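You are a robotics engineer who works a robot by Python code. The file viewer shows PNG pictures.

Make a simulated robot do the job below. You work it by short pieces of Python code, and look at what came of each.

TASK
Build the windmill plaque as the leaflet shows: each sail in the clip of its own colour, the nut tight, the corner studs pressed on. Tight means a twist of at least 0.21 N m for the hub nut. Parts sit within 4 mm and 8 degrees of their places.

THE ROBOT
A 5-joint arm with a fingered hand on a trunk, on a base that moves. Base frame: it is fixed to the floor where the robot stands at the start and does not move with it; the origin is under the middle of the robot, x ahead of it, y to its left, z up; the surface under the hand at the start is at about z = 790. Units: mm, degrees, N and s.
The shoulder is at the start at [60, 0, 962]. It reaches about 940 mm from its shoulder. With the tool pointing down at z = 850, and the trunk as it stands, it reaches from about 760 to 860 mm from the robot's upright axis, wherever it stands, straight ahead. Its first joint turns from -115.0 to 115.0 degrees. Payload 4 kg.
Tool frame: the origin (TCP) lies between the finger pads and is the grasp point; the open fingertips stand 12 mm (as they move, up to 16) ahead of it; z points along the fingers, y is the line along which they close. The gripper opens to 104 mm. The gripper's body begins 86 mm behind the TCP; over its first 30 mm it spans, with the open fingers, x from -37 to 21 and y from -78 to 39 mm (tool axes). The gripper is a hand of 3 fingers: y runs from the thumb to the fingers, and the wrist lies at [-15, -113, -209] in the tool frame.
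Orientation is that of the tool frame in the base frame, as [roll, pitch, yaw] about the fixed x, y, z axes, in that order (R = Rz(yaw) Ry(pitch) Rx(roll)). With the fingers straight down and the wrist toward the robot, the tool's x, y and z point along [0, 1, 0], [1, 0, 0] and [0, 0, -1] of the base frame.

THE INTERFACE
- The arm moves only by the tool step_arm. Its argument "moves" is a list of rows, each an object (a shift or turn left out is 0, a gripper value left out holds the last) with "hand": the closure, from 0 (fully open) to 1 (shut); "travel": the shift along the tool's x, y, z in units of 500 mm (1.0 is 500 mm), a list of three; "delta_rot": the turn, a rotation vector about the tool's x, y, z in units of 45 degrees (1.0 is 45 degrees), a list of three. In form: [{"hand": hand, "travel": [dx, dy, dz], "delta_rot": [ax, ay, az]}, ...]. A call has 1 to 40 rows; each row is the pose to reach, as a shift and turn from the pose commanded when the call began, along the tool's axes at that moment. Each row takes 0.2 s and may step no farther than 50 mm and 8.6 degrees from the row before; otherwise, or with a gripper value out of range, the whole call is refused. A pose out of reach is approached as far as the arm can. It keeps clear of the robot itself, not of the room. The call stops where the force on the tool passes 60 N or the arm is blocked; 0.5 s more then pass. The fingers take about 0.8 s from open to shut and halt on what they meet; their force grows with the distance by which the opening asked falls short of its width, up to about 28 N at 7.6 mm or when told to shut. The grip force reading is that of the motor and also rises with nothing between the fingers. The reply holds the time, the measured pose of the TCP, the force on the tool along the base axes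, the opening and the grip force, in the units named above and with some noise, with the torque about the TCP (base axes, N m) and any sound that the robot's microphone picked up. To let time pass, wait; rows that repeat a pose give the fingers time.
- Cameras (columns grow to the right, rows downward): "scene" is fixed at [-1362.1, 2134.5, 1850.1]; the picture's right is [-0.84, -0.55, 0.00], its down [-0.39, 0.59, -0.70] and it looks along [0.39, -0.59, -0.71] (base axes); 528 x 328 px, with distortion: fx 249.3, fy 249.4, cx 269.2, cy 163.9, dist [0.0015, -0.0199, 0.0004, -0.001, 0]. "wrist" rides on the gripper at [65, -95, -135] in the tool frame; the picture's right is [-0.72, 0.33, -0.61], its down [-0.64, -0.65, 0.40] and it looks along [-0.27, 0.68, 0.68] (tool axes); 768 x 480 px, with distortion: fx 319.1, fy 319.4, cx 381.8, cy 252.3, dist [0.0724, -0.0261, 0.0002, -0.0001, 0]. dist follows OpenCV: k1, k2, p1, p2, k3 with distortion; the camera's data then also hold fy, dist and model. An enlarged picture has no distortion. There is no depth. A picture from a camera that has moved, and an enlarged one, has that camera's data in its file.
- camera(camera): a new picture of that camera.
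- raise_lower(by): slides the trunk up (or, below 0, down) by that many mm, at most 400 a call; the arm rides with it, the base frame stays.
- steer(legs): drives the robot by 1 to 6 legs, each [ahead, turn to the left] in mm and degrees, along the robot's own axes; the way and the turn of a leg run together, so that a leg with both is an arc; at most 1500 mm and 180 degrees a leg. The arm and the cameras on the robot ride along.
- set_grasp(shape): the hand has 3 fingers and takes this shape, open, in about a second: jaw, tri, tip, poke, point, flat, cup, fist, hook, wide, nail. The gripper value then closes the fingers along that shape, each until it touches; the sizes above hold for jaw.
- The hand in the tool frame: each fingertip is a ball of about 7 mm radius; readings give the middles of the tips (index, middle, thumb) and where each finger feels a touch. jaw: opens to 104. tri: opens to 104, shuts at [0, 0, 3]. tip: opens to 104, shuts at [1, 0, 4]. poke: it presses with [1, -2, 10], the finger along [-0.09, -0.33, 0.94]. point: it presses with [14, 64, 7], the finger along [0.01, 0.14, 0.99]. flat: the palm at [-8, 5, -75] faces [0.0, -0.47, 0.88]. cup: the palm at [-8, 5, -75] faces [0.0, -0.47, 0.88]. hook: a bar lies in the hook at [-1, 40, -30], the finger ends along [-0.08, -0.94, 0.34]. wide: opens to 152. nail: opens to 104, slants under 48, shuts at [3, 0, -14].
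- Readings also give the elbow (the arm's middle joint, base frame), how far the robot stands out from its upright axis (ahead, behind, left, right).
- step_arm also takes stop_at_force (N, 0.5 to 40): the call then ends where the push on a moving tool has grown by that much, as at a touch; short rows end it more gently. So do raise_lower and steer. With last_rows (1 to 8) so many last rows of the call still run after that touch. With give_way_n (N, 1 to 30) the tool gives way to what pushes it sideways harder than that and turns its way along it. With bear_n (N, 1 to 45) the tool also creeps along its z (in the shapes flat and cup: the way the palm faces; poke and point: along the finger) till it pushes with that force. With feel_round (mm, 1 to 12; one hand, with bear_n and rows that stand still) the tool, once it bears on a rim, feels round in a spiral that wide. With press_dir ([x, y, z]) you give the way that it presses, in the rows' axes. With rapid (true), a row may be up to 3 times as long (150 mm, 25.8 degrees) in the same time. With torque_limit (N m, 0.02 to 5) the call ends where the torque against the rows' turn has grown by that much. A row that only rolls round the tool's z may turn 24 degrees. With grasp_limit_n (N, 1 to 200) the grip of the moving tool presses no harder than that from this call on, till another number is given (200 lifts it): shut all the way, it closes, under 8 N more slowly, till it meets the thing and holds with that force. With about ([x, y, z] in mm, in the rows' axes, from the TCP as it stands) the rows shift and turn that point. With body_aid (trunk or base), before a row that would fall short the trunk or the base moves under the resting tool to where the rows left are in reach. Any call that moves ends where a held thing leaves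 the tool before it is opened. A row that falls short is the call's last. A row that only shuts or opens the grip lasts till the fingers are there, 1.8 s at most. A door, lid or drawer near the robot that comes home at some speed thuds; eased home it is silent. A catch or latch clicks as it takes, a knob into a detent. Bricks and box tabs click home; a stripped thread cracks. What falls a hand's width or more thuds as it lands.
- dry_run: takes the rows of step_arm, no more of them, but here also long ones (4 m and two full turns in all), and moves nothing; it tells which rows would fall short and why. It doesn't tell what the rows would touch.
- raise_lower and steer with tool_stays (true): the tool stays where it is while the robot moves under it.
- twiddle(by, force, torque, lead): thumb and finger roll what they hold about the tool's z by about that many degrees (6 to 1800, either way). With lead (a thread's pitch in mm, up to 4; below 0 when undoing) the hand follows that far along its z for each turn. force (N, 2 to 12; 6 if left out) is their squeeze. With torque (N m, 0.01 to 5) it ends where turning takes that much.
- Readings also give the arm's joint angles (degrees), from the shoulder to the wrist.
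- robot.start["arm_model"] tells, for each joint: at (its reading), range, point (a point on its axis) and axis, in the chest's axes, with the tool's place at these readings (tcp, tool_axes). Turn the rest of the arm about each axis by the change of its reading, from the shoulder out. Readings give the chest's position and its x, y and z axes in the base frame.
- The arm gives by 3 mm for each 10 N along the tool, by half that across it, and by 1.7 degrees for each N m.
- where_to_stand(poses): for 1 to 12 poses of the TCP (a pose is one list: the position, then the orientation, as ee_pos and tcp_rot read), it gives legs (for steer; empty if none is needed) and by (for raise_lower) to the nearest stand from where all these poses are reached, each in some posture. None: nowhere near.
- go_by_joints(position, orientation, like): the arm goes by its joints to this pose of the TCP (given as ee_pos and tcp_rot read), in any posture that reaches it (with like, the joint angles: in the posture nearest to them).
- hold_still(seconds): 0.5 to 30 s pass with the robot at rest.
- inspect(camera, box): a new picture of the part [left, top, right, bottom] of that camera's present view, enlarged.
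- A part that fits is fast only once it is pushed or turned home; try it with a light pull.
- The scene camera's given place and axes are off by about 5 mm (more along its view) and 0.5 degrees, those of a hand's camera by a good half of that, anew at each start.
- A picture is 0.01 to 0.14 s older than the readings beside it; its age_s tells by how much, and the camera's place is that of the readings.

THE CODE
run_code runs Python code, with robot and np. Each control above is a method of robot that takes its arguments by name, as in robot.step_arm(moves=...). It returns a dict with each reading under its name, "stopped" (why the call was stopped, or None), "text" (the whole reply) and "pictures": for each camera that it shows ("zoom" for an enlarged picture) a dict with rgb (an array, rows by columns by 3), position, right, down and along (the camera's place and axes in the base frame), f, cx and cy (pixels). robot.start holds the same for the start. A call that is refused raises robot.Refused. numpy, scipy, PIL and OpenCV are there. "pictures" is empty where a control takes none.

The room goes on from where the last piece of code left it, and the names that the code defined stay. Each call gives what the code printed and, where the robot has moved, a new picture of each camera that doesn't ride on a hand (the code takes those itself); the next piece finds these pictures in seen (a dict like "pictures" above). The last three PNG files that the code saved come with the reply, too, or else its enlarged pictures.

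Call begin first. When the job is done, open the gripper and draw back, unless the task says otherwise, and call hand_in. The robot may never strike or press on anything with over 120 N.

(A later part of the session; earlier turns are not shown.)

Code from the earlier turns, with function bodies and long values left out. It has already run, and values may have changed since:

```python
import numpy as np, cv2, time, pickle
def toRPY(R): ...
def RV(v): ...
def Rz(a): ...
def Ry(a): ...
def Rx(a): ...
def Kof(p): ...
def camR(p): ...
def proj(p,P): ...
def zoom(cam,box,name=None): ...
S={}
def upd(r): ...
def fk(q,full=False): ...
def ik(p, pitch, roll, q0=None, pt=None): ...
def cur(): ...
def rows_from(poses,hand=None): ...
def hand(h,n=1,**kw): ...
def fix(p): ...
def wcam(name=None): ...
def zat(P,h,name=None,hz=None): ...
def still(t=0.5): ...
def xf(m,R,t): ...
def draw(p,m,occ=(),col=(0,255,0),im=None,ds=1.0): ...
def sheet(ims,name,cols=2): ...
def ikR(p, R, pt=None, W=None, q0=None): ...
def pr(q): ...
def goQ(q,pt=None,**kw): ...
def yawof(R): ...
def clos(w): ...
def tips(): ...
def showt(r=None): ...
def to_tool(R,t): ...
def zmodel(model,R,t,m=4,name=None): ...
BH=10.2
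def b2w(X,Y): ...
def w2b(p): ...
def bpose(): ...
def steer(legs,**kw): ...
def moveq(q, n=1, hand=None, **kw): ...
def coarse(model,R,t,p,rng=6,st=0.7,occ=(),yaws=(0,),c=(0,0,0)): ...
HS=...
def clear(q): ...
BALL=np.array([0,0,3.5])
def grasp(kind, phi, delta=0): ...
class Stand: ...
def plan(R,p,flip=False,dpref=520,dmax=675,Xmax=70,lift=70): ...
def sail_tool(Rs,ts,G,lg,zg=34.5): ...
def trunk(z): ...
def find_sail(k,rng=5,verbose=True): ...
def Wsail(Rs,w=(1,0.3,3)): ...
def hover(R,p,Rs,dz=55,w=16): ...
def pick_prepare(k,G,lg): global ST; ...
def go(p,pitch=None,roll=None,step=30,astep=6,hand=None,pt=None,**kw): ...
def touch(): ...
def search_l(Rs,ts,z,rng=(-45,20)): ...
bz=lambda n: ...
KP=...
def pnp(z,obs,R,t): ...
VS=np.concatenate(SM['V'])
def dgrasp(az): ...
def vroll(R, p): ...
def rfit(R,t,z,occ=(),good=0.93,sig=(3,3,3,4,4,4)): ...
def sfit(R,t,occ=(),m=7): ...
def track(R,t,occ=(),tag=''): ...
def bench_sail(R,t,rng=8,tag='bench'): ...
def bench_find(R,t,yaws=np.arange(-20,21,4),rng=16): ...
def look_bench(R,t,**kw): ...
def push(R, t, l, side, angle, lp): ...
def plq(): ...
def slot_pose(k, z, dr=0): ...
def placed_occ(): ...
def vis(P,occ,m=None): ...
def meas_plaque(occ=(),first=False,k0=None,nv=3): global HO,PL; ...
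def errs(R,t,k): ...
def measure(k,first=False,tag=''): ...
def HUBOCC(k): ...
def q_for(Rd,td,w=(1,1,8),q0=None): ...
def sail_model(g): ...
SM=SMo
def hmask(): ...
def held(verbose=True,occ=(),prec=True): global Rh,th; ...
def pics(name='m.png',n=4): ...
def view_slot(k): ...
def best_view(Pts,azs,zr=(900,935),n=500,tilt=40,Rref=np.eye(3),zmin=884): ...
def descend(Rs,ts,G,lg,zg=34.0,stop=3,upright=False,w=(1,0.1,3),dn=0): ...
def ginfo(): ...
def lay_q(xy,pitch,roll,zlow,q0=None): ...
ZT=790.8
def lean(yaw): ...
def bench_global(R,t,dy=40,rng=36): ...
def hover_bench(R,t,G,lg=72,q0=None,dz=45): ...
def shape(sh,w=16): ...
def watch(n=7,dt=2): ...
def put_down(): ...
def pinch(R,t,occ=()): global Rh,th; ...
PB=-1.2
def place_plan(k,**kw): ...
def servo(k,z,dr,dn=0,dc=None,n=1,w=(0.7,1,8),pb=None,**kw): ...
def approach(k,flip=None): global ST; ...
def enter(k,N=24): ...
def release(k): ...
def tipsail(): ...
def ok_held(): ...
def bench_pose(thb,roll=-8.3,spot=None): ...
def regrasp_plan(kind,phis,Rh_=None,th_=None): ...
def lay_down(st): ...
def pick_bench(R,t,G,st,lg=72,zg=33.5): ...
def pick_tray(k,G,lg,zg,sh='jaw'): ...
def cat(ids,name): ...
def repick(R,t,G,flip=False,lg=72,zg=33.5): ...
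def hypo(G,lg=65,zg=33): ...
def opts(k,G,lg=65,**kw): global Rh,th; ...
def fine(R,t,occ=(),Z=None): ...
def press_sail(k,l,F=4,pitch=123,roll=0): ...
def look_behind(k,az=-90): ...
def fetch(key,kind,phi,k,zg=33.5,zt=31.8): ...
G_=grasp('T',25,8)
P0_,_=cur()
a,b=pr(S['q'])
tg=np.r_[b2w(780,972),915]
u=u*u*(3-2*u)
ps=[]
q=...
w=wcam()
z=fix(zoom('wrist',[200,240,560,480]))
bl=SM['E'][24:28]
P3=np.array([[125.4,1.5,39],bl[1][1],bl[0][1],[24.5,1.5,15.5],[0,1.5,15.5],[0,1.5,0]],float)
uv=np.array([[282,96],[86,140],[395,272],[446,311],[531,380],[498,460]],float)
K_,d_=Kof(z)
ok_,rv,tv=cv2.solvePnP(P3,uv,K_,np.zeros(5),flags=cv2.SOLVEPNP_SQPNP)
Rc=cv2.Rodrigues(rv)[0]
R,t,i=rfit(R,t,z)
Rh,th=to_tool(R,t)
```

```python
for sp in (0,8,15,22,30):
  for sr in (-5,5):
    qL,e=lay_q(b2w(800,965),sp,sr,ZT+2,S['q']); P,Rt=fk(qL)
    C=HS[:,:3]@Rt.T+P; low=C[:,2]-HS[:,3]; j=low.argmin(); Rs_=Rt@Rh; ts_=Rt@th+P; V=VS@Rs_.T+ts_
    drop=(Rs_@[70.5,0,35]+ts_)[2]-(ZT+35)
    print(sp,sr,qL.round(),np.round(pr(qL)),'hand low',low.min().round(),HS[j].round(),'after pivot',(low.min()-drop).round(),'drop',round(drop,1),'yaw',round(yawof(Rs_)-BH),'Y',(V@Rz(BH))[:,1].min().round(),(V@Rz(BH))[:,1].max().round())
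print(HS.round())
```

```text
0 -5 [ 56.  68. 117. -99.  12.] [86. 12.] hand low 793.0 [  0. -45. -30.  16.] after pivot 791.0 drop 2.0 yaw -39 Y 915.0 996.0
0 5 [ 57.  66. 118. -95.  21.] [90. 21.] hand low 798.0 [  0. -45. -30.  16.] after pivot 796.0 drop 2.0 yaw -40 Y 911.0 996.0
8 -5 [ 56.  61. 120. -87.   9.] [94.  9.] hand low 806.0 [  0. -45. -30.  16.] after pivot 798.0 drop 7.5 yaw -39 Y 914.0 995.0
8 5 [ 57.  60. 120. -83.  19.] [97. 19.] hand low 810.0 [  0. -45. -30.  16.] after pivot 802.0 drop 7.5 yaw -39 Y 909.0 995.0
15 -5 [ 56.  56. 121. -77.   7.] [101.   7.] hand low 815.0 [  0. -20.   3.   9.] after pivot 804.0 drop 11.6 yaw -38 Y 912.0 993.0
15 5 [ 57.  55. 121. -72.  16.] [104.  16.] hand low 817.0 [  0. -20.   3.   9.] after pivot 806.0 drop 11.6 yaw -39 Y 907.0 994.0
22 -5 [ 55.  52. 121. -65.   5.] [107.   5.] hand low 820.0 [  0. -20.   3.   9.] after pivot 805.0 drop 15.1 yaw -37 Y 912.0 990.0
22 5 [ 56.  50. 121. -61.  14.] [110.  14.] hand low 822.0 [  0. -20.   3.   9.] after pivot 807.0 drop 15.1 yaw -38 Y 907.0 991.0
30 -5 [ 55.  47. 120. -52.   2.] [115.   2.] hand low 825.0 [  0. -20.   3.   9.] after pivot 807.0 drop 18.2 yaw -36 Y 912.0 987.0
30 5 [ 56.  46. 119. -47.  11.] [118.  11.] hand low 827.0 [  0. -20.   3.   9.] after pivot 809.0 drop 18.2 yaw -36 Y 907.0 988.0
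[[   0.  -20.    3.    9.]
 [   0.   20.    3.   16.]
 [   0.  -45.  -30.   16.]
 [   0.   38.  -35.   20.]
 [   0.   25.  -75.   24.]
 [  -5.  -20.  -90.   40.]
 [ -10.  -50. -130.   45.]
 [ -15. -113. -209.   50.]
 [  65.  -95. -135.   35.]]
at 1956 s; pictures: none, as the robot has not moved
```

```python
for X in (520,560,600,640,680):
    qL,e=lay_q(b2w(X,968),22,-2,ZT+2,S['q']); P,Rt=fk(qL); Rs_=Rt@Rh; ts_=Rt@th+P; V=(VS@Rs_.T+ts_)@Rz(BH)
    R2,t2=bench_pose(yawof(Rs_)-BH,spot=(X,968)); o=[]
    for nm,G in [('F0',grasp('F',0)),('F8',grasp('F',8)),('T25',grasp('T',25,4))]:
        for fl in (False,True):
            Rg,p=sail_tool(R2,t2,G,72); st=plan(Rg,p,fl,lift=60,Xmax=60,dpref=480)
            if st: o.append((nm,fl,st,round(st.psi),int(st.d)))
    print(X,qL.round(),'yaw',round(yawof(Rs_)-BH),'Y',V[:,1].min().round(),V[:,1].max().round(),o)
```

```text
520 [ 86.  49. 139. -80.   8.] yaw -67 Y 897.0 1018.0 [('F0', False, Stand(b=[-58. 726.] h=0.0 z=1110), 23, 480), ('F8', False, Stand(b=[-100.  858.] h=0.0 z=1110), 10, 480)]
560 [ 81.  49. 138. -79.   8.] yaw -62 Y 898.0 1015.0 [('F0', False, Stand(b=[  4. 682.] h=0.0 z=1110), 28, 480), ('F8', False, Stand(b=[-49. 810.] h=0.0 z=1110), 15, 480)]
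600 [ 76.  49. 137. -78.   8.] yaw -57 Y 900.0 1011.0 [('F0', False, Stand(b=[ 20. 610.] h=0.0 z=1110), 33, 540), ('F8', False, Stand(b=[  6. 765.] h=0.0 z=1110), 20, 480)]
640 [ 71.  49. 135. -76.   8.] yaw -53 Y 902.0 1008.0 [('F0', False, Stand(b=[ 18. 515.] h=0.0 z=1110), 37, 630), ('F8', False, Stand(b=[ 19. 702.] h=0.0 z=1110), 24, 530)]
680 [ 67.  49. 132. -73.   7.] yaw -48 Y 905.0 1004.0 [('F8', False, Stand(b=[ 19. 627.] h=0.0 z=1110), 29, 600)]
at 1956 s; pictures: none, as the robot has not moved
```

```python
XY=b2w(600,974)
qL,e=lay_q(XY,22,-2,ZT+15,S['q']); PL_=fk(qL)[0]; a,b=pr(qL); P0_,_=cur(); a0,b0=pr(S['q'])
u=np.linspace(0,1,15)[1:]; u=u*u*(3-2*u); q=S['q']; ps=[]
for s in u:
    q,ok=ik(P0_+(PL_-P0_)*s,a0+(a-a0)*s,b0+(b-b0)*s,q); assert ok; ps.append(fk(q)); V=(VS@(ps[-1][1]@Rh).T+ps[-1][1]@th+ps[-1][0])@Rz(BH)
    assert V[:,1].min()>895 and V[:,2].min()>ZT+10,(s,V.min(0))
r=upd(robot.step_arm(moves=rows_from(ps))); showt()
R,t,z=held(prec=False); print(((tips()-t)@R).round(1),(VS@R.T+t)[:,2].min()-ZT)
sheet([wcam(),draw(z,xf(SM,R,t),ds=2)],'p.png')
```

```text
t 1959.3 pos [424.0, 1043.5, 855.8] rot [145.3, -7.4, 21.4] F [1.2, -0.7, 0.3] T [0.0, -0.02, -0.02] w 0.1 gf 9.8 q [75.7, 46.4, 139.1, -77.4, 7.8] base [152.1, 1474.8, 9.5] chestz 1110.9 STOP: None
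    touch: [-, [-5.4, 0.2, 1.5], [1.1, -0.5, 3.8]] | joints allow a turn about the tool's z of: [0.0, 0.0] | stops so far: 1
    tips [[7.8, 6.1, 4.6], [-8.7, 1.7, 2.8], [3.6, -2.8, 1.7]]
held: shift [-0.07  0.12 -0.02] turn [-0.   -0.37 -1.34] rpy [ -2.28  21.35 -48.53] in 0.98 w 0.1 9.8 F [1.2, -0.7, 0.3]
[[78.7  8.  42. ]
 [70.6 -5.3 35. ]
 [70.8  7.8 35.5]] 15.637513694258018
at 1959 s; pictures: scene, v0120_p.png
```

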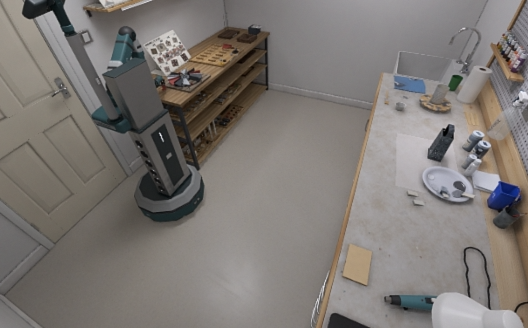

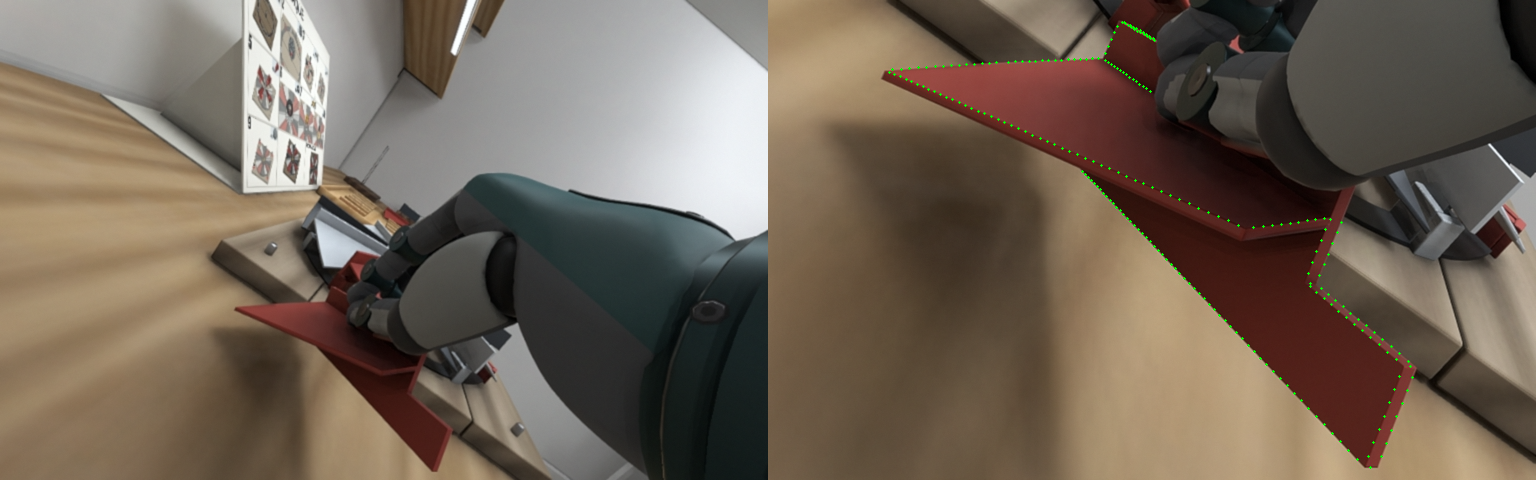

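```python
P0_,_=cur(); r=go(P0_-[0,0,15],step=4,stop_at_force=3); print(r['stopped']); R,t,z=held(prec=False)
cn=R@[112.2,0,0]+t; gp=R@[70.7,1,35.2]+t; nrm=Rz(yawof(R))[:,1]; print('corner',cn[2]-ZT)
P0_,_=cur(); a,b=pr(S['q']); pit=toRPY(R)[1]; ps=[]; q=S['q']
for an in np.linspace(0,pit*0.6,6)[1:]:
    g2=RV(-nrm*an)@(gp-cn)+cn; g2[2]-=(cn[2]-ZT); q,ok=ik(P0_+g2-gp,a,b,q); ps.append(fk(q))
r=upd(robot.step_arm(moves=rows_from(ps),stop_at_force=4)); showt()
R2=RV(-nrm*pit*0.6)@R; P,Rt=cur(); gp2=Rt@(Rh@[70.7,1,35.2]+th)+P; Rk,tk=Rh.copy(),th.copy(); Rh,th=to_tool(R2,gp2-R2@[70.7,1,35.2])
R,t,z=held(prec=False); print(((tips()-t)@R).round(1),(VS@R.T+t)[:,2].min()-ZT)
sheet([wcam(),draw(z,xf(SM,R,t),ds=2)],'p.png')
```

```text
None
held: shift [ 0.12 -0.1  -0.07] turn [-0.02 -0.04  0.01] rpy [ -2.3   21.31 -48.61] in 0.96 w 0.1 9.8 F [0.2, 0.0, -0.7]
corner 0.17460538131558678
t 1961.8 pos [418.4, 1052.1, 834.8] rot [145.1, -7.3, 21.1] F [-0.7, 0.4, 0.8] T [0.0, -0.03, -0.03] w 0.1 gf 10.6 q [76.1, 51.1, 138.5, -81.6, 7.6] base [152.1, 1474.8, 9.5] chestz 1110.9 STOP: None
    touch: [-, [-4.6, 0.0, 3.6], [0.6, 0.3, 3.5]] | joints allow a turn about the tool's z of: [0.0, 0.0] | stops so far: 1
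    tips [[7.8, 6.1, 4.6], [-8.7, 1.7, 2.8], [3.6, -2.8, 1.7]]
held: shift [-0.54  0.09  0.16] turn [ 0.22  1.46 -0.16] rpy [ -2.11   9.97 -48.83] in 0.97 w 0.1 10.6 F [-0.7, 0.4, 0.8]
[[79.9  8.2 40.4]
 [70.6 -5.3 35.1]
 [70.8  7.9 35.5]] -0.22664993876458084
at 1962 s; pictures: scene, v0121_p.png
```

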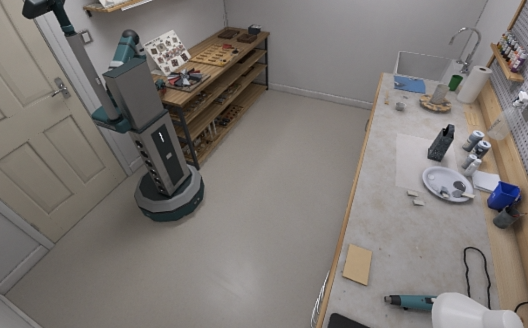

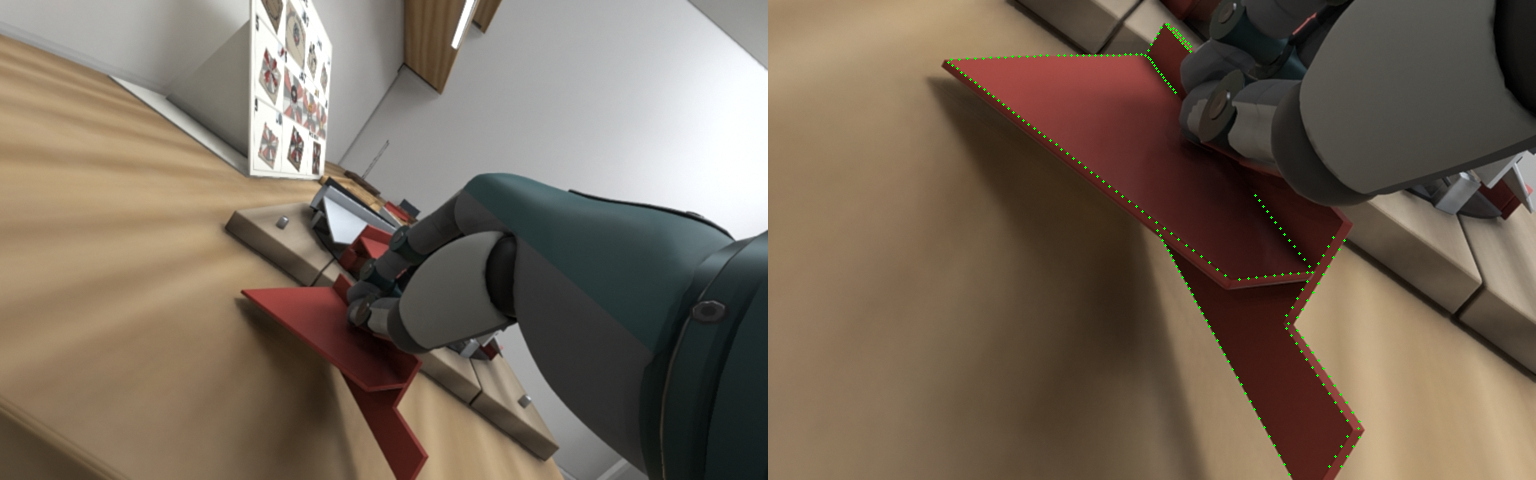

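```python
cn=R@[112.2,0,0]+t; gp=R@[70.7,1,35.2]+t; nrm=Rz(yawof(R))[:,1]
P0_,_=cur(); a,b=pr(S['q']); pit=toRPY(R)[1]; ps=[]; q=S['q']
for an in np.linspace(0,pit,5)[1:]:
    g2=RV(-nrm*an)@(gp-cn)+cn; q,ok=ik(P0_+g2-gp,a,b,q); ps.append(fk(q))
r=upd(robot.step_arm(moves=rows_from(ps),stop_at_force=4)); print(r['stopped'])
R2=RV(-nrm*pit)@R; P,Rt=cur(); gp2=Rt@(Rh@[70.7,1,35.2]+th)+P; Rh,th=to_tool(R2,gp2-R2@[70.7,1,35.2])
R,t,z=held(prec=False); print(((tips()-t)@R).round(1),(VS@R.T+t)[:,2].min()-ZT)
im=draw(z,xf(SM,R,t),ds=2)
if abs(toRPY(R)[1])<4:
    P,Rt=cur(); ps=[]
    for d in (3,6,9,12):
        q,ok=ik(P+[0,0,d],a,b,S['q']); ps.append(fk(q))
    r=upd(robot.step_arm(moves=rows_from(ps,[clos(w) for w in (4,8,12,14)]),grasp_limit_n=10)); showt()
    r=go(cur()[0]+[0,0,14],step=5,stop_at_force=3); go(cur()[0]+[0,0,30]); hand(clos(16),2,grasp_limit_n=200); still()
    R,t,im2=bench_sail(R,t,10); sheet([im,im2,wcam()],'p.png')
else: sheet([im,wcam()],'p.png')
```

```text
None
held: shift [0.15 0.62 0.04] turn [ 2.19 -0.06 -1.16] rpy [  0.08  -0.09 -49.99] in 0.95 w 0.1 10.1 F [0.1, -0.3, 1.8]
[[80.9  9.3 39.5]
 [70.6 -5.2 35.3]
 [70.4  6.9 35.9]] -0.4491627232598603
t 1964.3 pos [412.0, 1057.1, 838.8] rot [145.2, -7.1, 20.8] F [0.0, 1.0, -0.6] T [-0.01, -0.02, 0.01] w 14.2 gf 0.0 q [76.4, 50.3, 140.0, -82.3, 7.6] base [152.1, 1474.8, 9.5] chestz 1110.9 STOP: None
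    joints allow a turn about the tool's z of: [0.0, 0.0] | stops so far: 1
    tips [[9.5, 13.4, 4.1], [-8.9, 13.9, 4.2], [0.2, -15.5, 3.8]]
bench [ 350.3  1093.02  789.62] [ 538.32 1013.71] [ -7.32  -0.29 -39.85] 0.94
at 1967 s; pictures: scene, v0122_p.png
```

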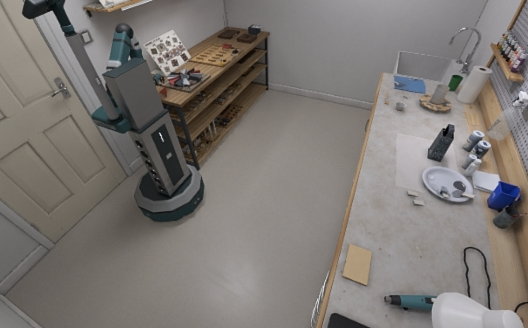

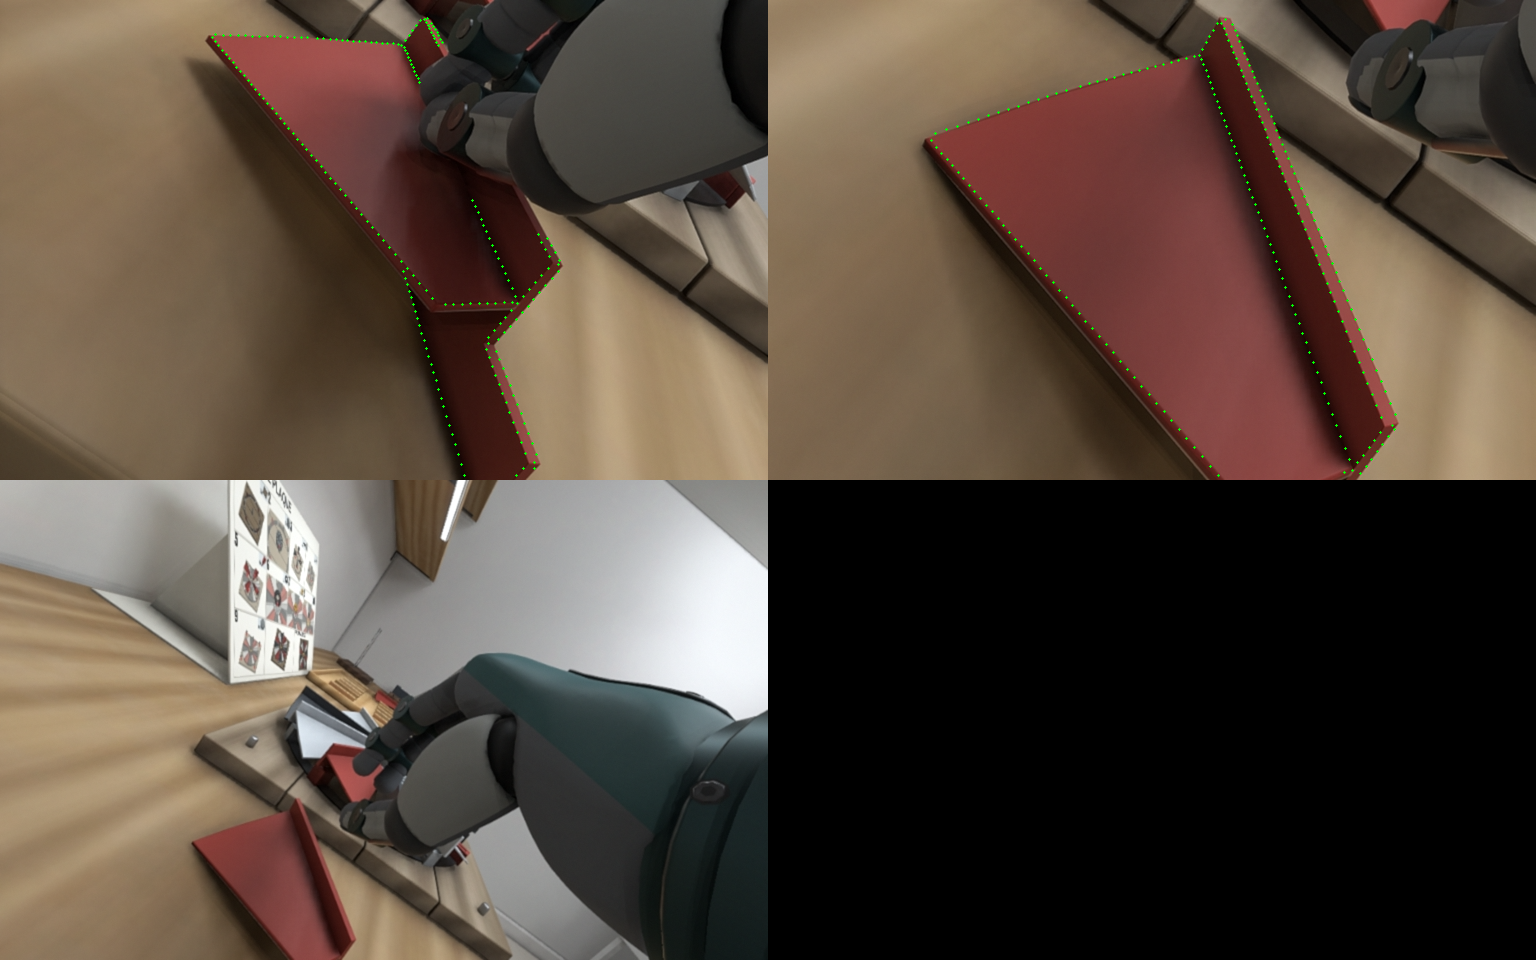

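```python
RS_,TS_=R.copy(),t.copy()
P,_=cur(); go([P[0],P[1],960]); go(np.r_[b2w(500,950),975],140,36,step=45,astep=8)
print([l for l in S['r']['text'].split('\n') if l.startswith(('stands','elbow'))],w2b(bpose()),bpose()[2]-BH,S['q'])
for X in (520,540,560):
    st=Stand(b2w(X,1423),BH-0.7,1110)
    with st:
        for phi,de in [(25,4),(28,8),(29,12)]:
            G=grasp('T',phi,de); pb=RS_@[72,0,32.5]+TS_
            q,ok,err=ikR(pb,RS_@G,pt=BALL,W=Wsail(RS_,(1,1,0.01)),q0=[98,30,130,-20,40]); print(X,phi,de,q.round(),ok,(RS_.T@err).round(1),end=' | ')
            o=(Rh,th); Rh,th=hypo(G,72); Rd,td=slot_pose(11,20,0); q,err=q_for(Rd@Ry(PB),td,w=(0.7,1,8),q0=[90,57,75,0,36]); Rh,th=o; print(q.round(),err.round(1))
```

```text
Traceback (most recent call last):
  File "code172", line 2, in <module>
    P,_=cur(); go([P[0],P[1],960]); go(np.r_[b2w(500,950),975],140,36,step=45,astep=8)
               ~~^^^^^^^^^^^^^^^^^
ValueError: unreachable [ 76.4   23.05 148.23 -63.37   7.6 ]
at 1967 s; pictures: none, as the robot has not moved
```

```python
P,_=cur(); go([P[0],P[1],915],120,15); go(np.r_[b2w(520,930),975],140,36,step=45,astep=8)
print([l for l in S['r']['text'].split('\n') if l.startswith(('stands','elbow'))],w2b(bpose()),bpose()[2]-BH,S['q'])
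for X in (520,540,560):
    st=Stand(b2w(X,1423),BH-0.7,1110)
    with st:
        for phi,de in [(25,4),(28,8),(29,12)]:
            G=grasp('T',phi,de); pb=RS_@[72,0,32.5]+TS_
            q,ok,err=ikR(pb,RS_@G,pt=BALL,W=Wsail(RS_,(1,1,0.01)),q0=[98,30,130,-20,40]); print(X,phi,de,q.round(),ok,(RS_.T@err).round(1),end=' | ')
            o=(Rh,th); Rh,th=hypo(G,72); Rd,td=slot_pose(11,20,0); q,err=q_for(Rd@Ry(PB),td,w=(0.7,1,8),q0=[90,57,75,0,36]); Rh,th=o; print(q.round(),err.round(1))
```

```text
['elbow: [234.0, 1368.6, 1431.8]', 'stands out: [286.0, 286.0, 326.0, 539.0]'] [ 407.82 1423.48] -0.7197796348497576 [ 86.9  14.1 129.5  -3.4  36. ]
520 25 4 [ 92.  38. 137. -40.  33.] True [ 0.  -0.  21.3] | [88. 57. 73.  8. 41.] [-0.8  0.6 -0. ]
520 28 8 [ 93.  37. 137. -38.  40.] True [ 0.  -0.  15.8] | [87. 58. 73.  8. 42.] [-4.2  3.4 -0. ]
520 29 12 [ 93.  37. 136. -34.  45.] True [ 0.  -0.  12.1] | [87. 58. 71. 12. 42.] [-6.2  5.2 -0.1]
540 25 4 [ 95.  38. 137. -40.  33.] True [ 0.  -0.  18.5] | [89. 57. 74.  7. 39.] [-1.7  1.5 -0. ]
540 28 8 [ 95.  38. 137. -38.  40.] True [ 0. -0. 13.] | [89. 57. 74.  8. 40.] [-4.9  4.4 -0.1]
540 29 12 [ 95.  37. 136. -34.  45.] True [ 0.  -0.   9.2] | [89. 58. 71. 12. 40.] [-6.8  6.2 -0.1]
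560 25 4 [ 97.  38. 137. -40.  34.] True [ 0.  -0.  15.7] | [91. 57. 74.  7. 37.] [-2.6  2.4 -0. ]
560 28 8 [ 98.  38. 137. -38.  41.] True [ 0.  -0.  10.2] | [90. 57. 74.  8. 38.] [-5.6  5.4 -0.1]
560 29 12 [ 98.  37. 136. -35.  46.] True [ 0.  -0.   6.4] | [90. 58. 71. 12. 39.] [-7.3  7.2 -0.1]
at 1970 s; pictures: scene
```

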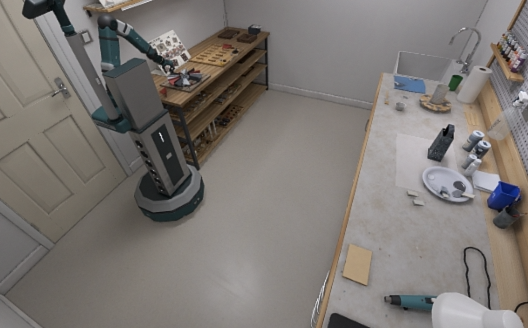

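```python
steer([[150,0]]); print(w2b(bpose()))
G=grasp('T',25,4)
def hover_free(R,t,G,lg,zg,dz,q0=None):
    q,ok,err=ikR(R@[lg,0,zg]+t+[0,0,dz],R@G,pt=BALL,W=Wsail(R,(1,1,0.01)),q0=q0); assert ok,q
    return q,R.T@err
q,e=hover_free(RS_,TS_,G,72,33,40,[98,30,130,-20,40]); goQ(q,step=40,hand=clos(18)); still(); print(e)
R,t,im=bench_sail(RS_,TS_,8)
q,e=hover_free(R,t,G,72,33,14); goQ(q,pt=BALL); q,e=hover_free(R,t,G,72,33,0); r=moveq(q,6,stop_at_force=2); print(e,r['stopped'],touch(),((tips()-t)@R).round(1).tolist())
sheet([im,wcam()],'p.png')
```

```text
[ 560.46 1421.92]
[ 0.   -0.   15.59]
bench [ 351.33 1094.18  789.27] [ 539.54 1014.67] [ -8.61  -1.61 -39.33] 0.87
[ 0.   -0.   15.16] None [] [[84.6, -13.1, 38.1], [68.4, -16.9, 29.8], [67.0, 16.5, 37.1]]
at 1977 s; pictures: scene, v0123_p.png
```

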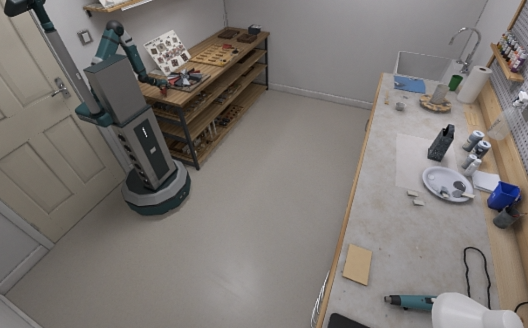

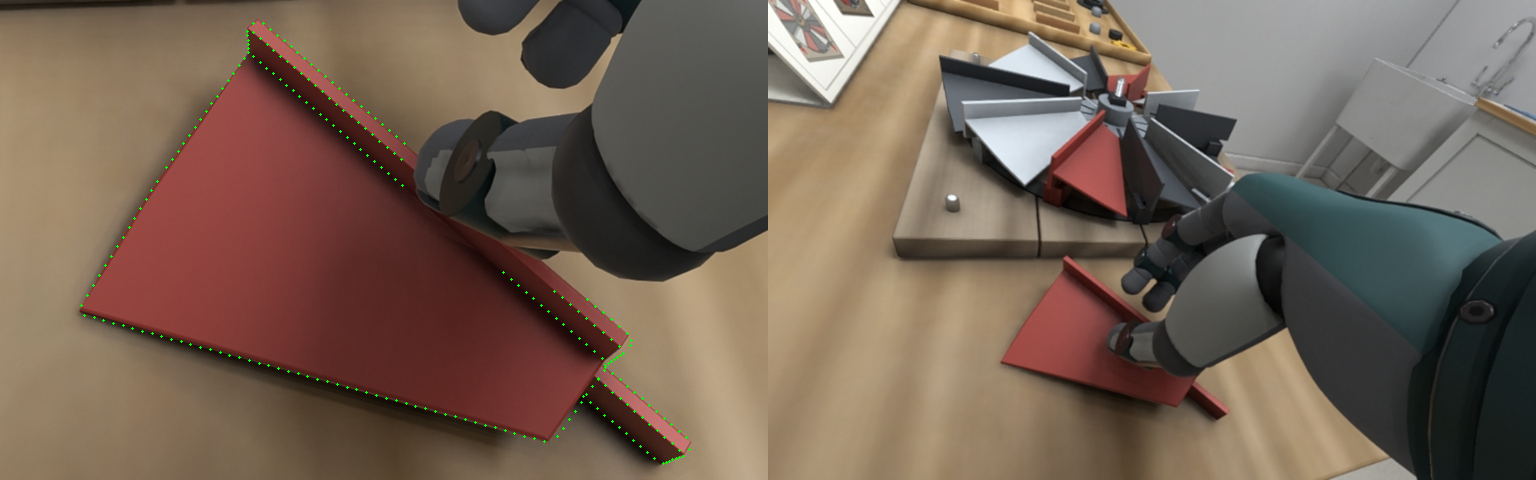

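```python
R,t,im=track(R,t,tag='down')
go(cur()[0]-[0,0,2],step=2,stop_at_force=2)
hand(clos(10),2); hand(1,2,grasp_limit_n=3); showt()
hand(clos(14),2,grasp_limit_n=200); P,_=cur(); go(P+[0,0,18],step=6); go(P+[0,0,42]); still()
c=R@[72,0,0]+t; R2=Rz(13)@R; t2=c-R2@[72,0,0]
R,t,im2=bench_sail(R2,t2,8)
sheet([im,im2],'p.png')
```

```text
down moved [-0.76  0.3  -1.06] rpy [ -8.31  -1.86 -38.73] in 0.92 tips [[85.4, -13.5, 39.1], [69.1, -17.1, 30.9], [68.0, 16.3, 38.1]] w 17.9 0.2
t 1979.7 pos [408.9, 1054.2, 828.8] rot [174.8, -24.3, -22.2] F [0.9, 0.5, 1.1] T [0.0, 0.0, -0.02] w 0.0 gf 2.7 q [97.2, 38.1, 138.6, -44.3, 33.9] base [298.6, 1503.9, 9.2] chestz 1109.6 STOP: None
    mean force: [0.41, -0.24, -0.27] | joints allow a turn about the tool's z of: [0.0, 0.0] | stops so far: 1
    tips [[8.8, 3.8, 4.5], [-8.6, 5.1, 3.8], [0.7, -5.6, 3.8]]
bench [ 339.91 1085.42  790.55] [ 526.75 1008.07] [ -5.49   0.2  -22.63] 0.11
at 1983 s; pictures: scene, v0124_p.png
```

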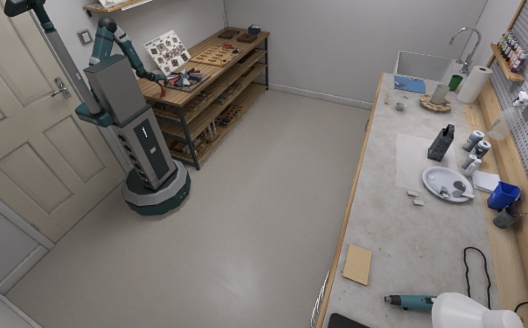

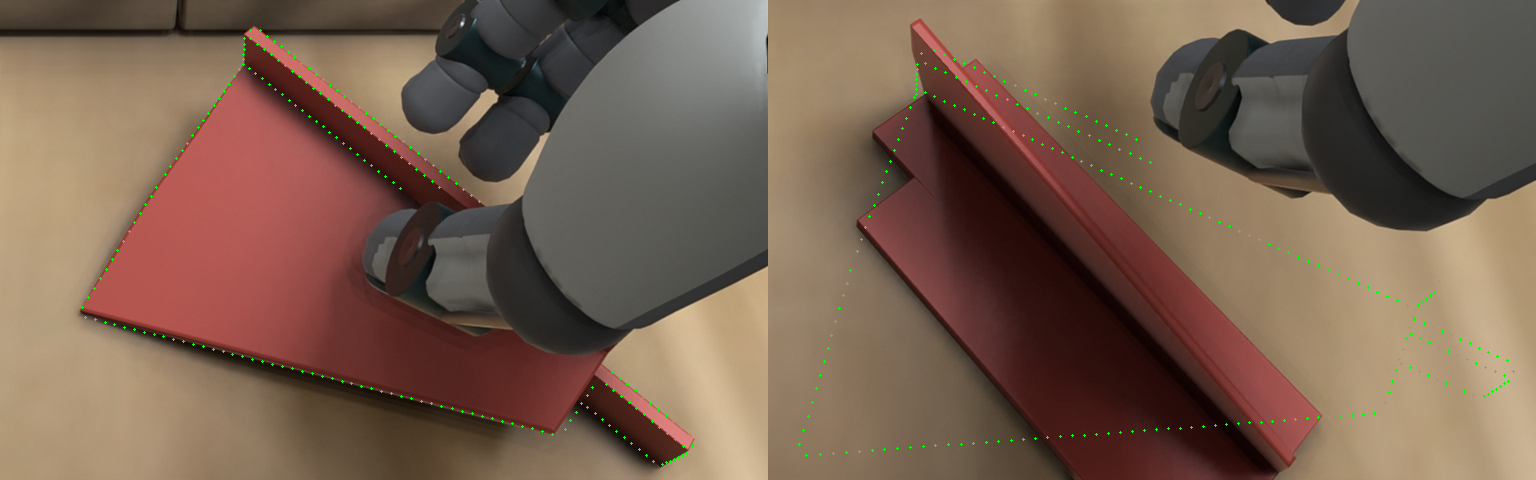

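```python
go(cur()[0]+[0,0,25]); still()
R=Rz(yawof(RS_))@Rx(90); t=np.r_[TS_[:2],ZT+1.5]
z=zat(R@[65,20,20]+t,90,hz=30); z['mask']=hmask()
R,t,s=coarse(SM,R,t,z,20,st=2,yaws=np.arange(-16,16.1,3),c=(65,15,20)); R,t,s=coarse(SM,R,t,z,3,st=1,yaws=np.arange(-3,3.1,1),c=(65,15,20))
z=zmodel(SM,R,t,m=8); R,t,i=rfit(R,t,z,sig=(2,2,1.5,1,1,2)); print(toRPY(R),t,w2b(t),i['in'])
RL,TL=R.copy(),t.copy()
sheet([wcam(),draw(z,xf(SM,R,t),ds=2)],'p.png')
```

```text
[ 90.14   0.02 -45.2 ] [ 378.72 1109.44  792.32] [ 569.2  1024.84] 0.33
at 1985 s; pictures: scene, v0125_p.png
```

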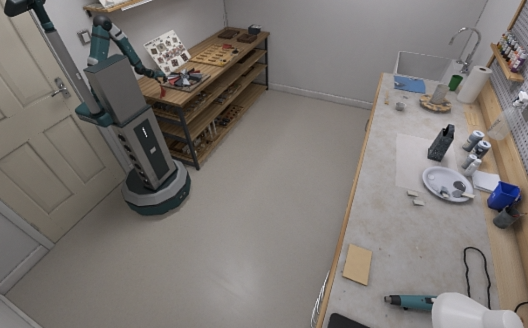

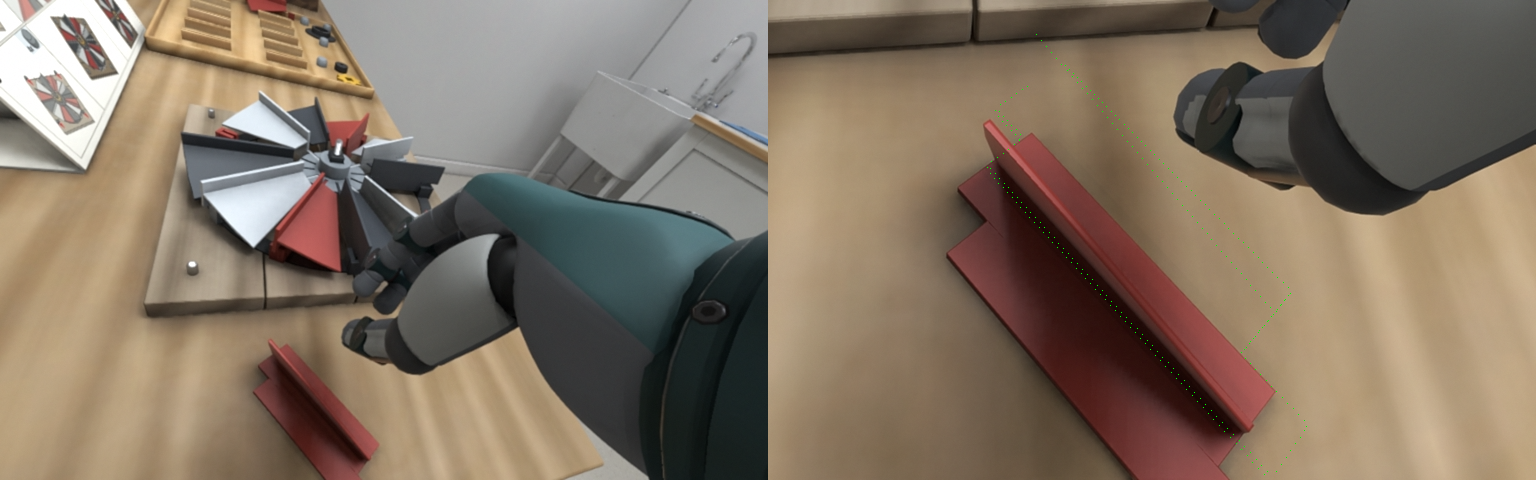

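```python
KP['Ot']=(125.4,1.5,13.06); KP['Bt']=(112.2,1.5,0)
R,t=pnp(z,{'RO':(265,134),'Ot':(190,188),'Bt':(179,255),'RI':(507,392),'A':(220,123),'B':(481,429)},RL,TL)
R,t,i=rfit(R,t,z,sig=(2,2,1.5,1,1,2)); print(toRPY(R),t,w2b(t),i['in'])
RL,TL=R.copy(),t.copy(); V=(VS@R.T+t)@Rz(BH); print(V.min(0),V.max(0))
Ru=lean(yawof(R)); V=(VS@Ru.T+np.r_[t[:2],ZT])@Rz(BH); print('upright',V.min(0),V.max(0))
sheet([draw(z,xf(SM,R,t),ds=2)],'p.png')
```

```text
pnp res 1.6816108053099583
[ 90.1   -0.58 -45.22] [ 385.69 1134.88  790.65] [ 580.56 1048.64] 0.99
[562.41 923.26 789.14] [ 644.25 1048.65  849.69]
upright [579.35 945.62 790.58] [ 693.5  1050.75  829.57]
at 1985 s; pictures: v0126_p.png
```

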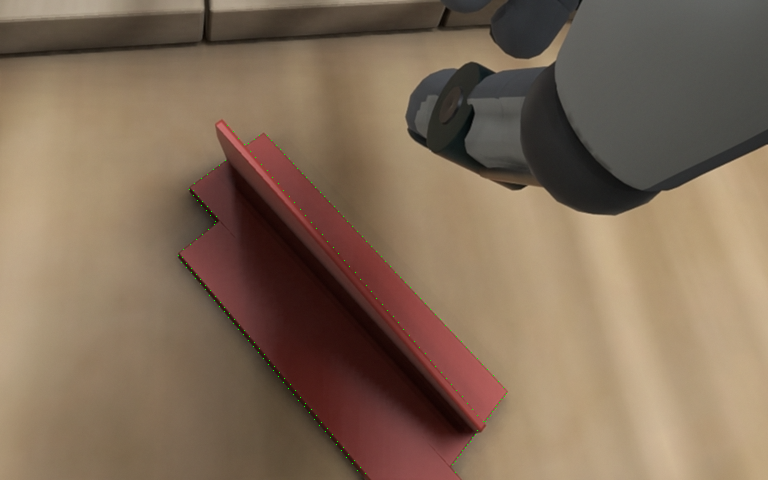

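```python
hand(1,2,grasp_limit_n=6); showt()
Yw=Rz(yawof(RL)); piv=np.r_[TL[:2],ZT]; LP=85
def arc(an,back=0):
    h=40.7; v=27.7+back; a=np.radians(an)
    return Yw@[LP,-(v*np.cos(a)-h*np.sin(a)),h*np.cos(a)+v*np.sin(a)]+piv
p0=arc(0,7); print(w2b(p0),ik(p0,158,0,pt=BALL))
go(p0+[0,0,50],158,0,pt=BALL,step=40); r=go(p0,158,0,pt=BALL,step=8,stop_at_force=2); print(r['stopped'],touch())
w0=wcam()
def run_arc(a0,a1,da=4):
    ps=[fk(ik(arc(an),158,0,pt=BALL)[0]) for an in np.linspace(a0,a1,int(abs(a1-a0)/da)+2)]
    r=upd(robot.step_arm(moves=rows_from(ps),stop_at_force=3)); print(r['stopped'],r['contact_force'],touch())
if not r['stopped']:
    run_arc(0,22)
    R,t,im=track(Yw@Rx(90-22),TL,tag='tip22'); sheet([w0,wcam(),im],'p.png')
```

```text
t 1986.1 pos [408.0, 1052.4, 895.0] rot [174.8, -24.4, -22.1] F [0.1, 0.3, 1.1] T [0.0, 0.01, -0.01] w 0.0 gf 6.1 q [97.3, 24.5, 141.4, -33.5, 33.9] base [298.6, 1503.9, 9.2] chestz 1109.6 STOP: None
    mean force: [0.18, -0.02, -0.04] | joints allow a turn about the tool's z of: [0.0, 0.0] | stops so far: 1
    tips [[9.3, 3.3, 3.5], [-7.5, 2.0, 3.1], [0.5, -5.3, 1.6]]
[600.24 958.96] (array([ 93.59,  33.98, 120.47,   3.55,   0.  ]), np.True_)
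None []
None [0.6, 0.0, 0.5] []
tip22 moved [ -0.48   8.91 -12.18] rpy [ 70.62  -3.87 -40.21] in 0.46 tips [[96.0, 30.8, 34.8], [84.0, 28.3, 46.4], [84.6, 34.9, 37.7]] w 0.0 6.0
at 1993 s; pictures: scene, v0127_p.png
```

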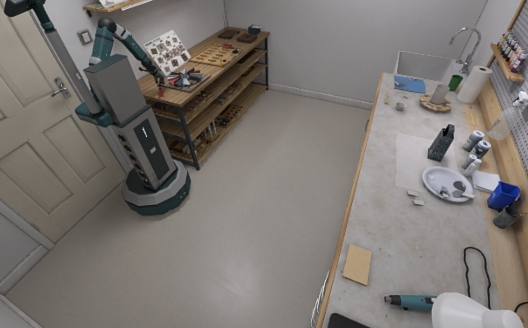

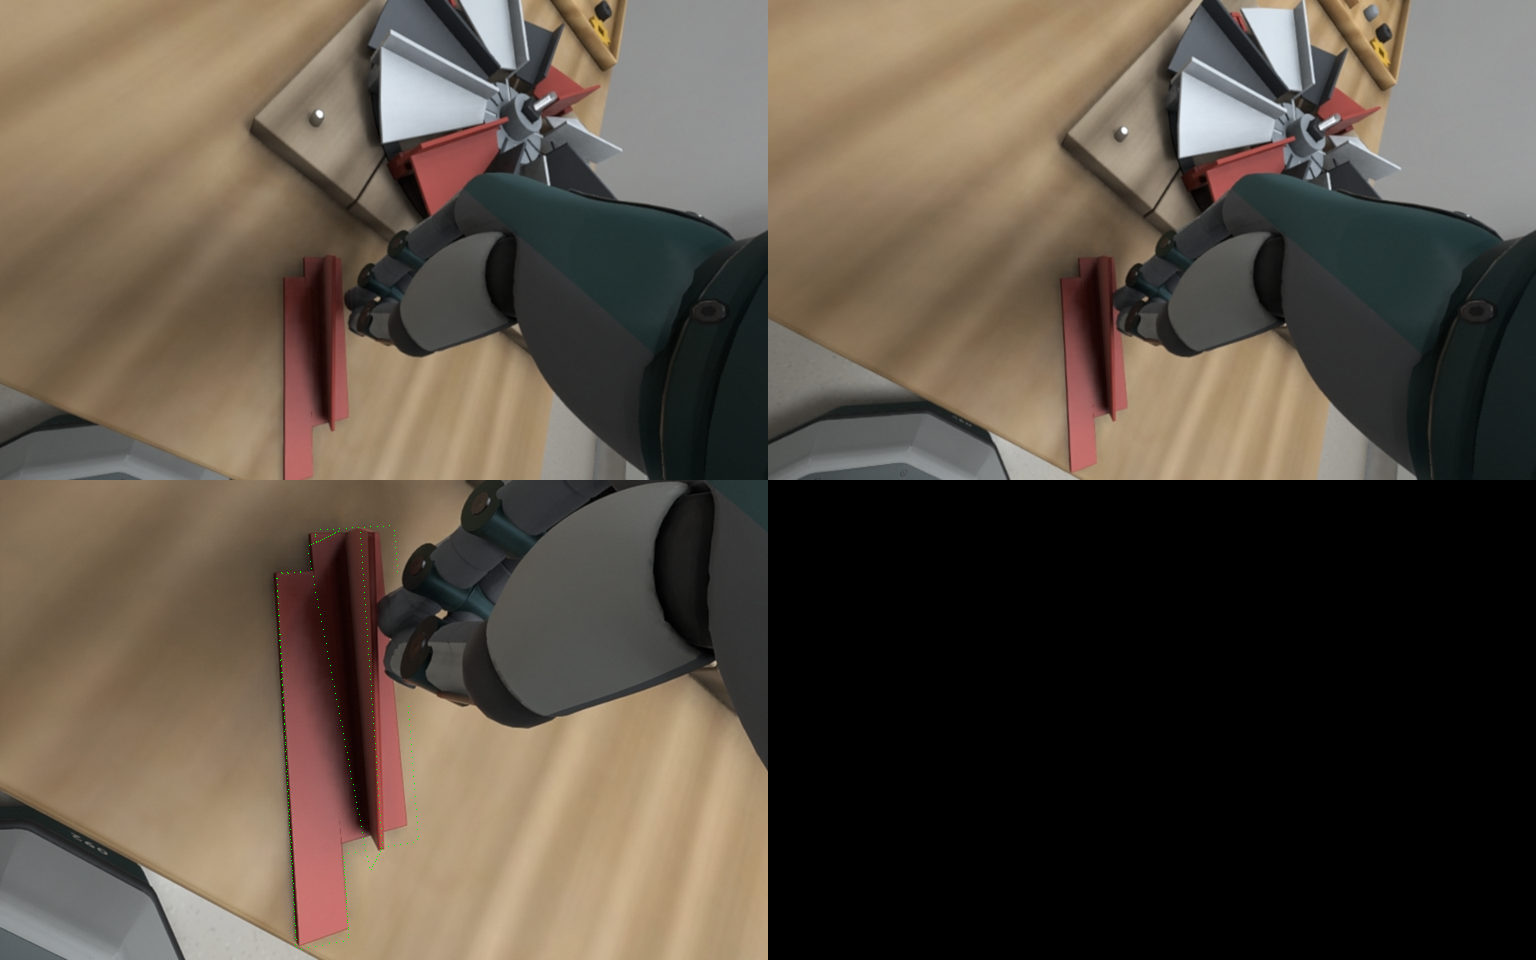

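```python
P,_=cur(); go(P+Yw@[0,-5,0]); go(cur()[0]+[0,0,50]); hand(clos(20),2,grasp_limit_n=200); still()
def lying(R,t,rng=20,dy=12):
    R=Rz(yawof(R))@Rx(90); t=np.r_[t[:2],ZT+1]
    z=zat(R@[65,20,20]+t,85,hz=30); z['mask']=hmask()
    R,t,s=coarse(SM,R,t,z,rng,st=2,yaws=np.arange(-dy,dy+.1,2),c=(65,15,20)); R,t,s=coarse(SM,R,t,z,3,st=1,yaws=np.arange(-2,2.1,1),c=(65,15,20))
    z=zmodel(SM,R,t,m=8); R,t,i=rfit(R,t,z,sig=(2,2,1.5,1,1,2)); print('lying',toRPY(R),t,w2b(t),i['in']); return R,t,draw(z,xf(SM,R,t),ds=2)
RL,TL,im=lying(RL,TL+Yw@[0,13,0])
# blade frame: x along l, y = normal of the blade (towards the bottom edge), z up the blade
def bframe(R,t): return R@Rx(-90-16.7),R@[0,1.5,26.6]+t
RB,TB=bframe(RL,TL); print(toRPY(RB))
for phi in (20,28,35):
  for de in (0,8,16):
    G=grasp('T',phi,de); q,ok,err=ikR(RB@[85,0,30]+TB,RB@G,pt=BALL,W=Wsail(RB,(1,1,0.01)),q0=[98,30,130,-20,40]); print(phi,de,q.round(),ok,(RB.T@err).round(1),clear(q)[0].round())
sheet([wcam(),im],'p.png')
```

```text
lying [ 90.03   0.01 -40.62] [ 392.03 1141.35  792.25] [ 587.95 1053.89] 0.98
[-16.67   0.01 -40.62]
20 0 [ 91.  38. 141. -50.  12.] True [ 0.  -0.  37.9] 809.0
20 8 [ 91.  35. 138. -37.  14.] True [ 0.  -0.  37.4] 809.0
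20 16 [ 92.  33. 135. -24.  18.] True [ 0. -0. 36.] 806.0
28 0 [ 92.  42. 143. -59.  24.] True [ 0.  -0.  27.5] 809.0
28 8 [ 92.  38. 141. -47.  28.] True [ 0.  -0.  25.5] 809.0
28 16 [ 93.  36. 139. -36.  34.] True [ 0.  -0.  21.9] 807.0
35 0 [ 93.  46. 143. -69.  33.] True [ 0.  -0.  19.9] 808.0
35 8 [ 93.  42. 143. -57.  38.] True [ 0.  -0.  17.3] 810.0
35 16 [ 93.  39. 141. -47.  45.] True [ 0.  -0.  13.1] 807.0
at 1997 s; pictures: scene, v0128_p.png
```

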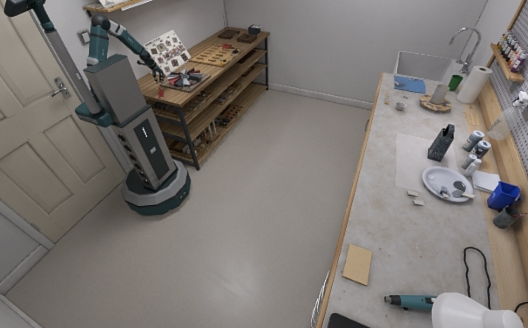

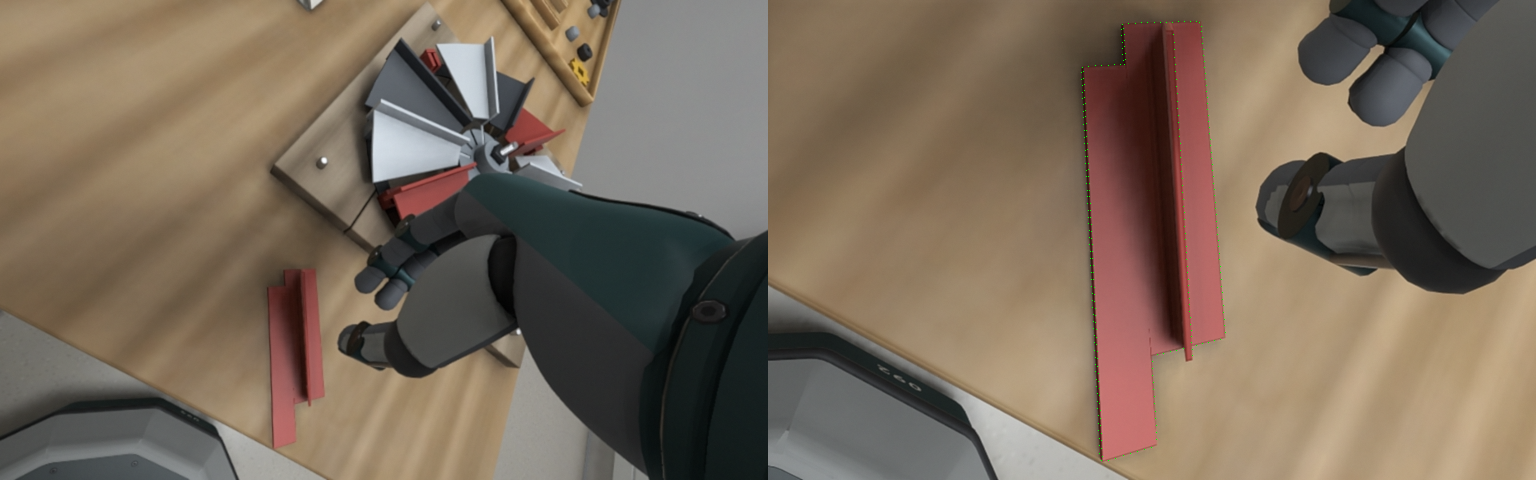

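```python
hand(clos(18),2,grasp_limit_n=200); Yw=Rz(yawof(RL)); piv=np.r_[TL[:2],ZT]; PT=135
def tp_(v,h,l=90): return Yw@[l,-v,h]+piv
TH=np.array(S['r']['fingertips'][2]); print(TH)
go(tp_(36,85),PT,0,pt=TH,step=40); still(); RL,TL,im=lying(RL,TL,6,4); Yw=Rz(yawof(RL)); piv=np.r_[TL[:2],ZT]
TH=np.array(S['r']['fingertips'][2]); r=go(tp_(35,54),PT,0,pt=TH,step=8,stop_at_force=2); still(); print(r['stopped'],touch(),Yw.T@(tips()[2]-piv))
w0=wcam(); TH=np.array(S['r']['fingertips'][2])
r=upd(robot.step_arm(moves=rows_from([fk(ik(tp_(-10,55),PT,0,pt=TH)[0])]))); showt(); print(Yw.T@(tips()[2]-piv))
z=zat(tp_(10,25,65),80,hz=30)
sheet([im,w0,wcam(),z],'p.png')
```

```text
[  0.7 -16.7   2.7]
lying [ 90.09  -0.02 -40.61] [ 392.14 1141.58  791.38] [ 588.1  1054.09] 0.98
None [] [ 89.89 -35.75  53.66]
t 2002.1 pos [469.7, 1076.9, 852.2] rot [172.1, 0.0, 12.7] F [0.3, -0.4, 0.2] T [0.03, 0.05, 0.01] w 18.7 gf 0.1 q [87.0, 30.1, 139.3, -34.3, -0.2] base [298.6, 1503.9, 9.2] chestz 1109.6 STOP: None
    joints allow a turn about the tool's z of: [0.0, 0.0] | stops so far: 1
    tips [[7.6, 15.5, 3.8], [-7.4, 15.8, 3.2], [0.7, -16.7, 2.7]]
[88.8 10.8 55.3]
at 2002 s; pictures: scene, v0129_p.png
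```

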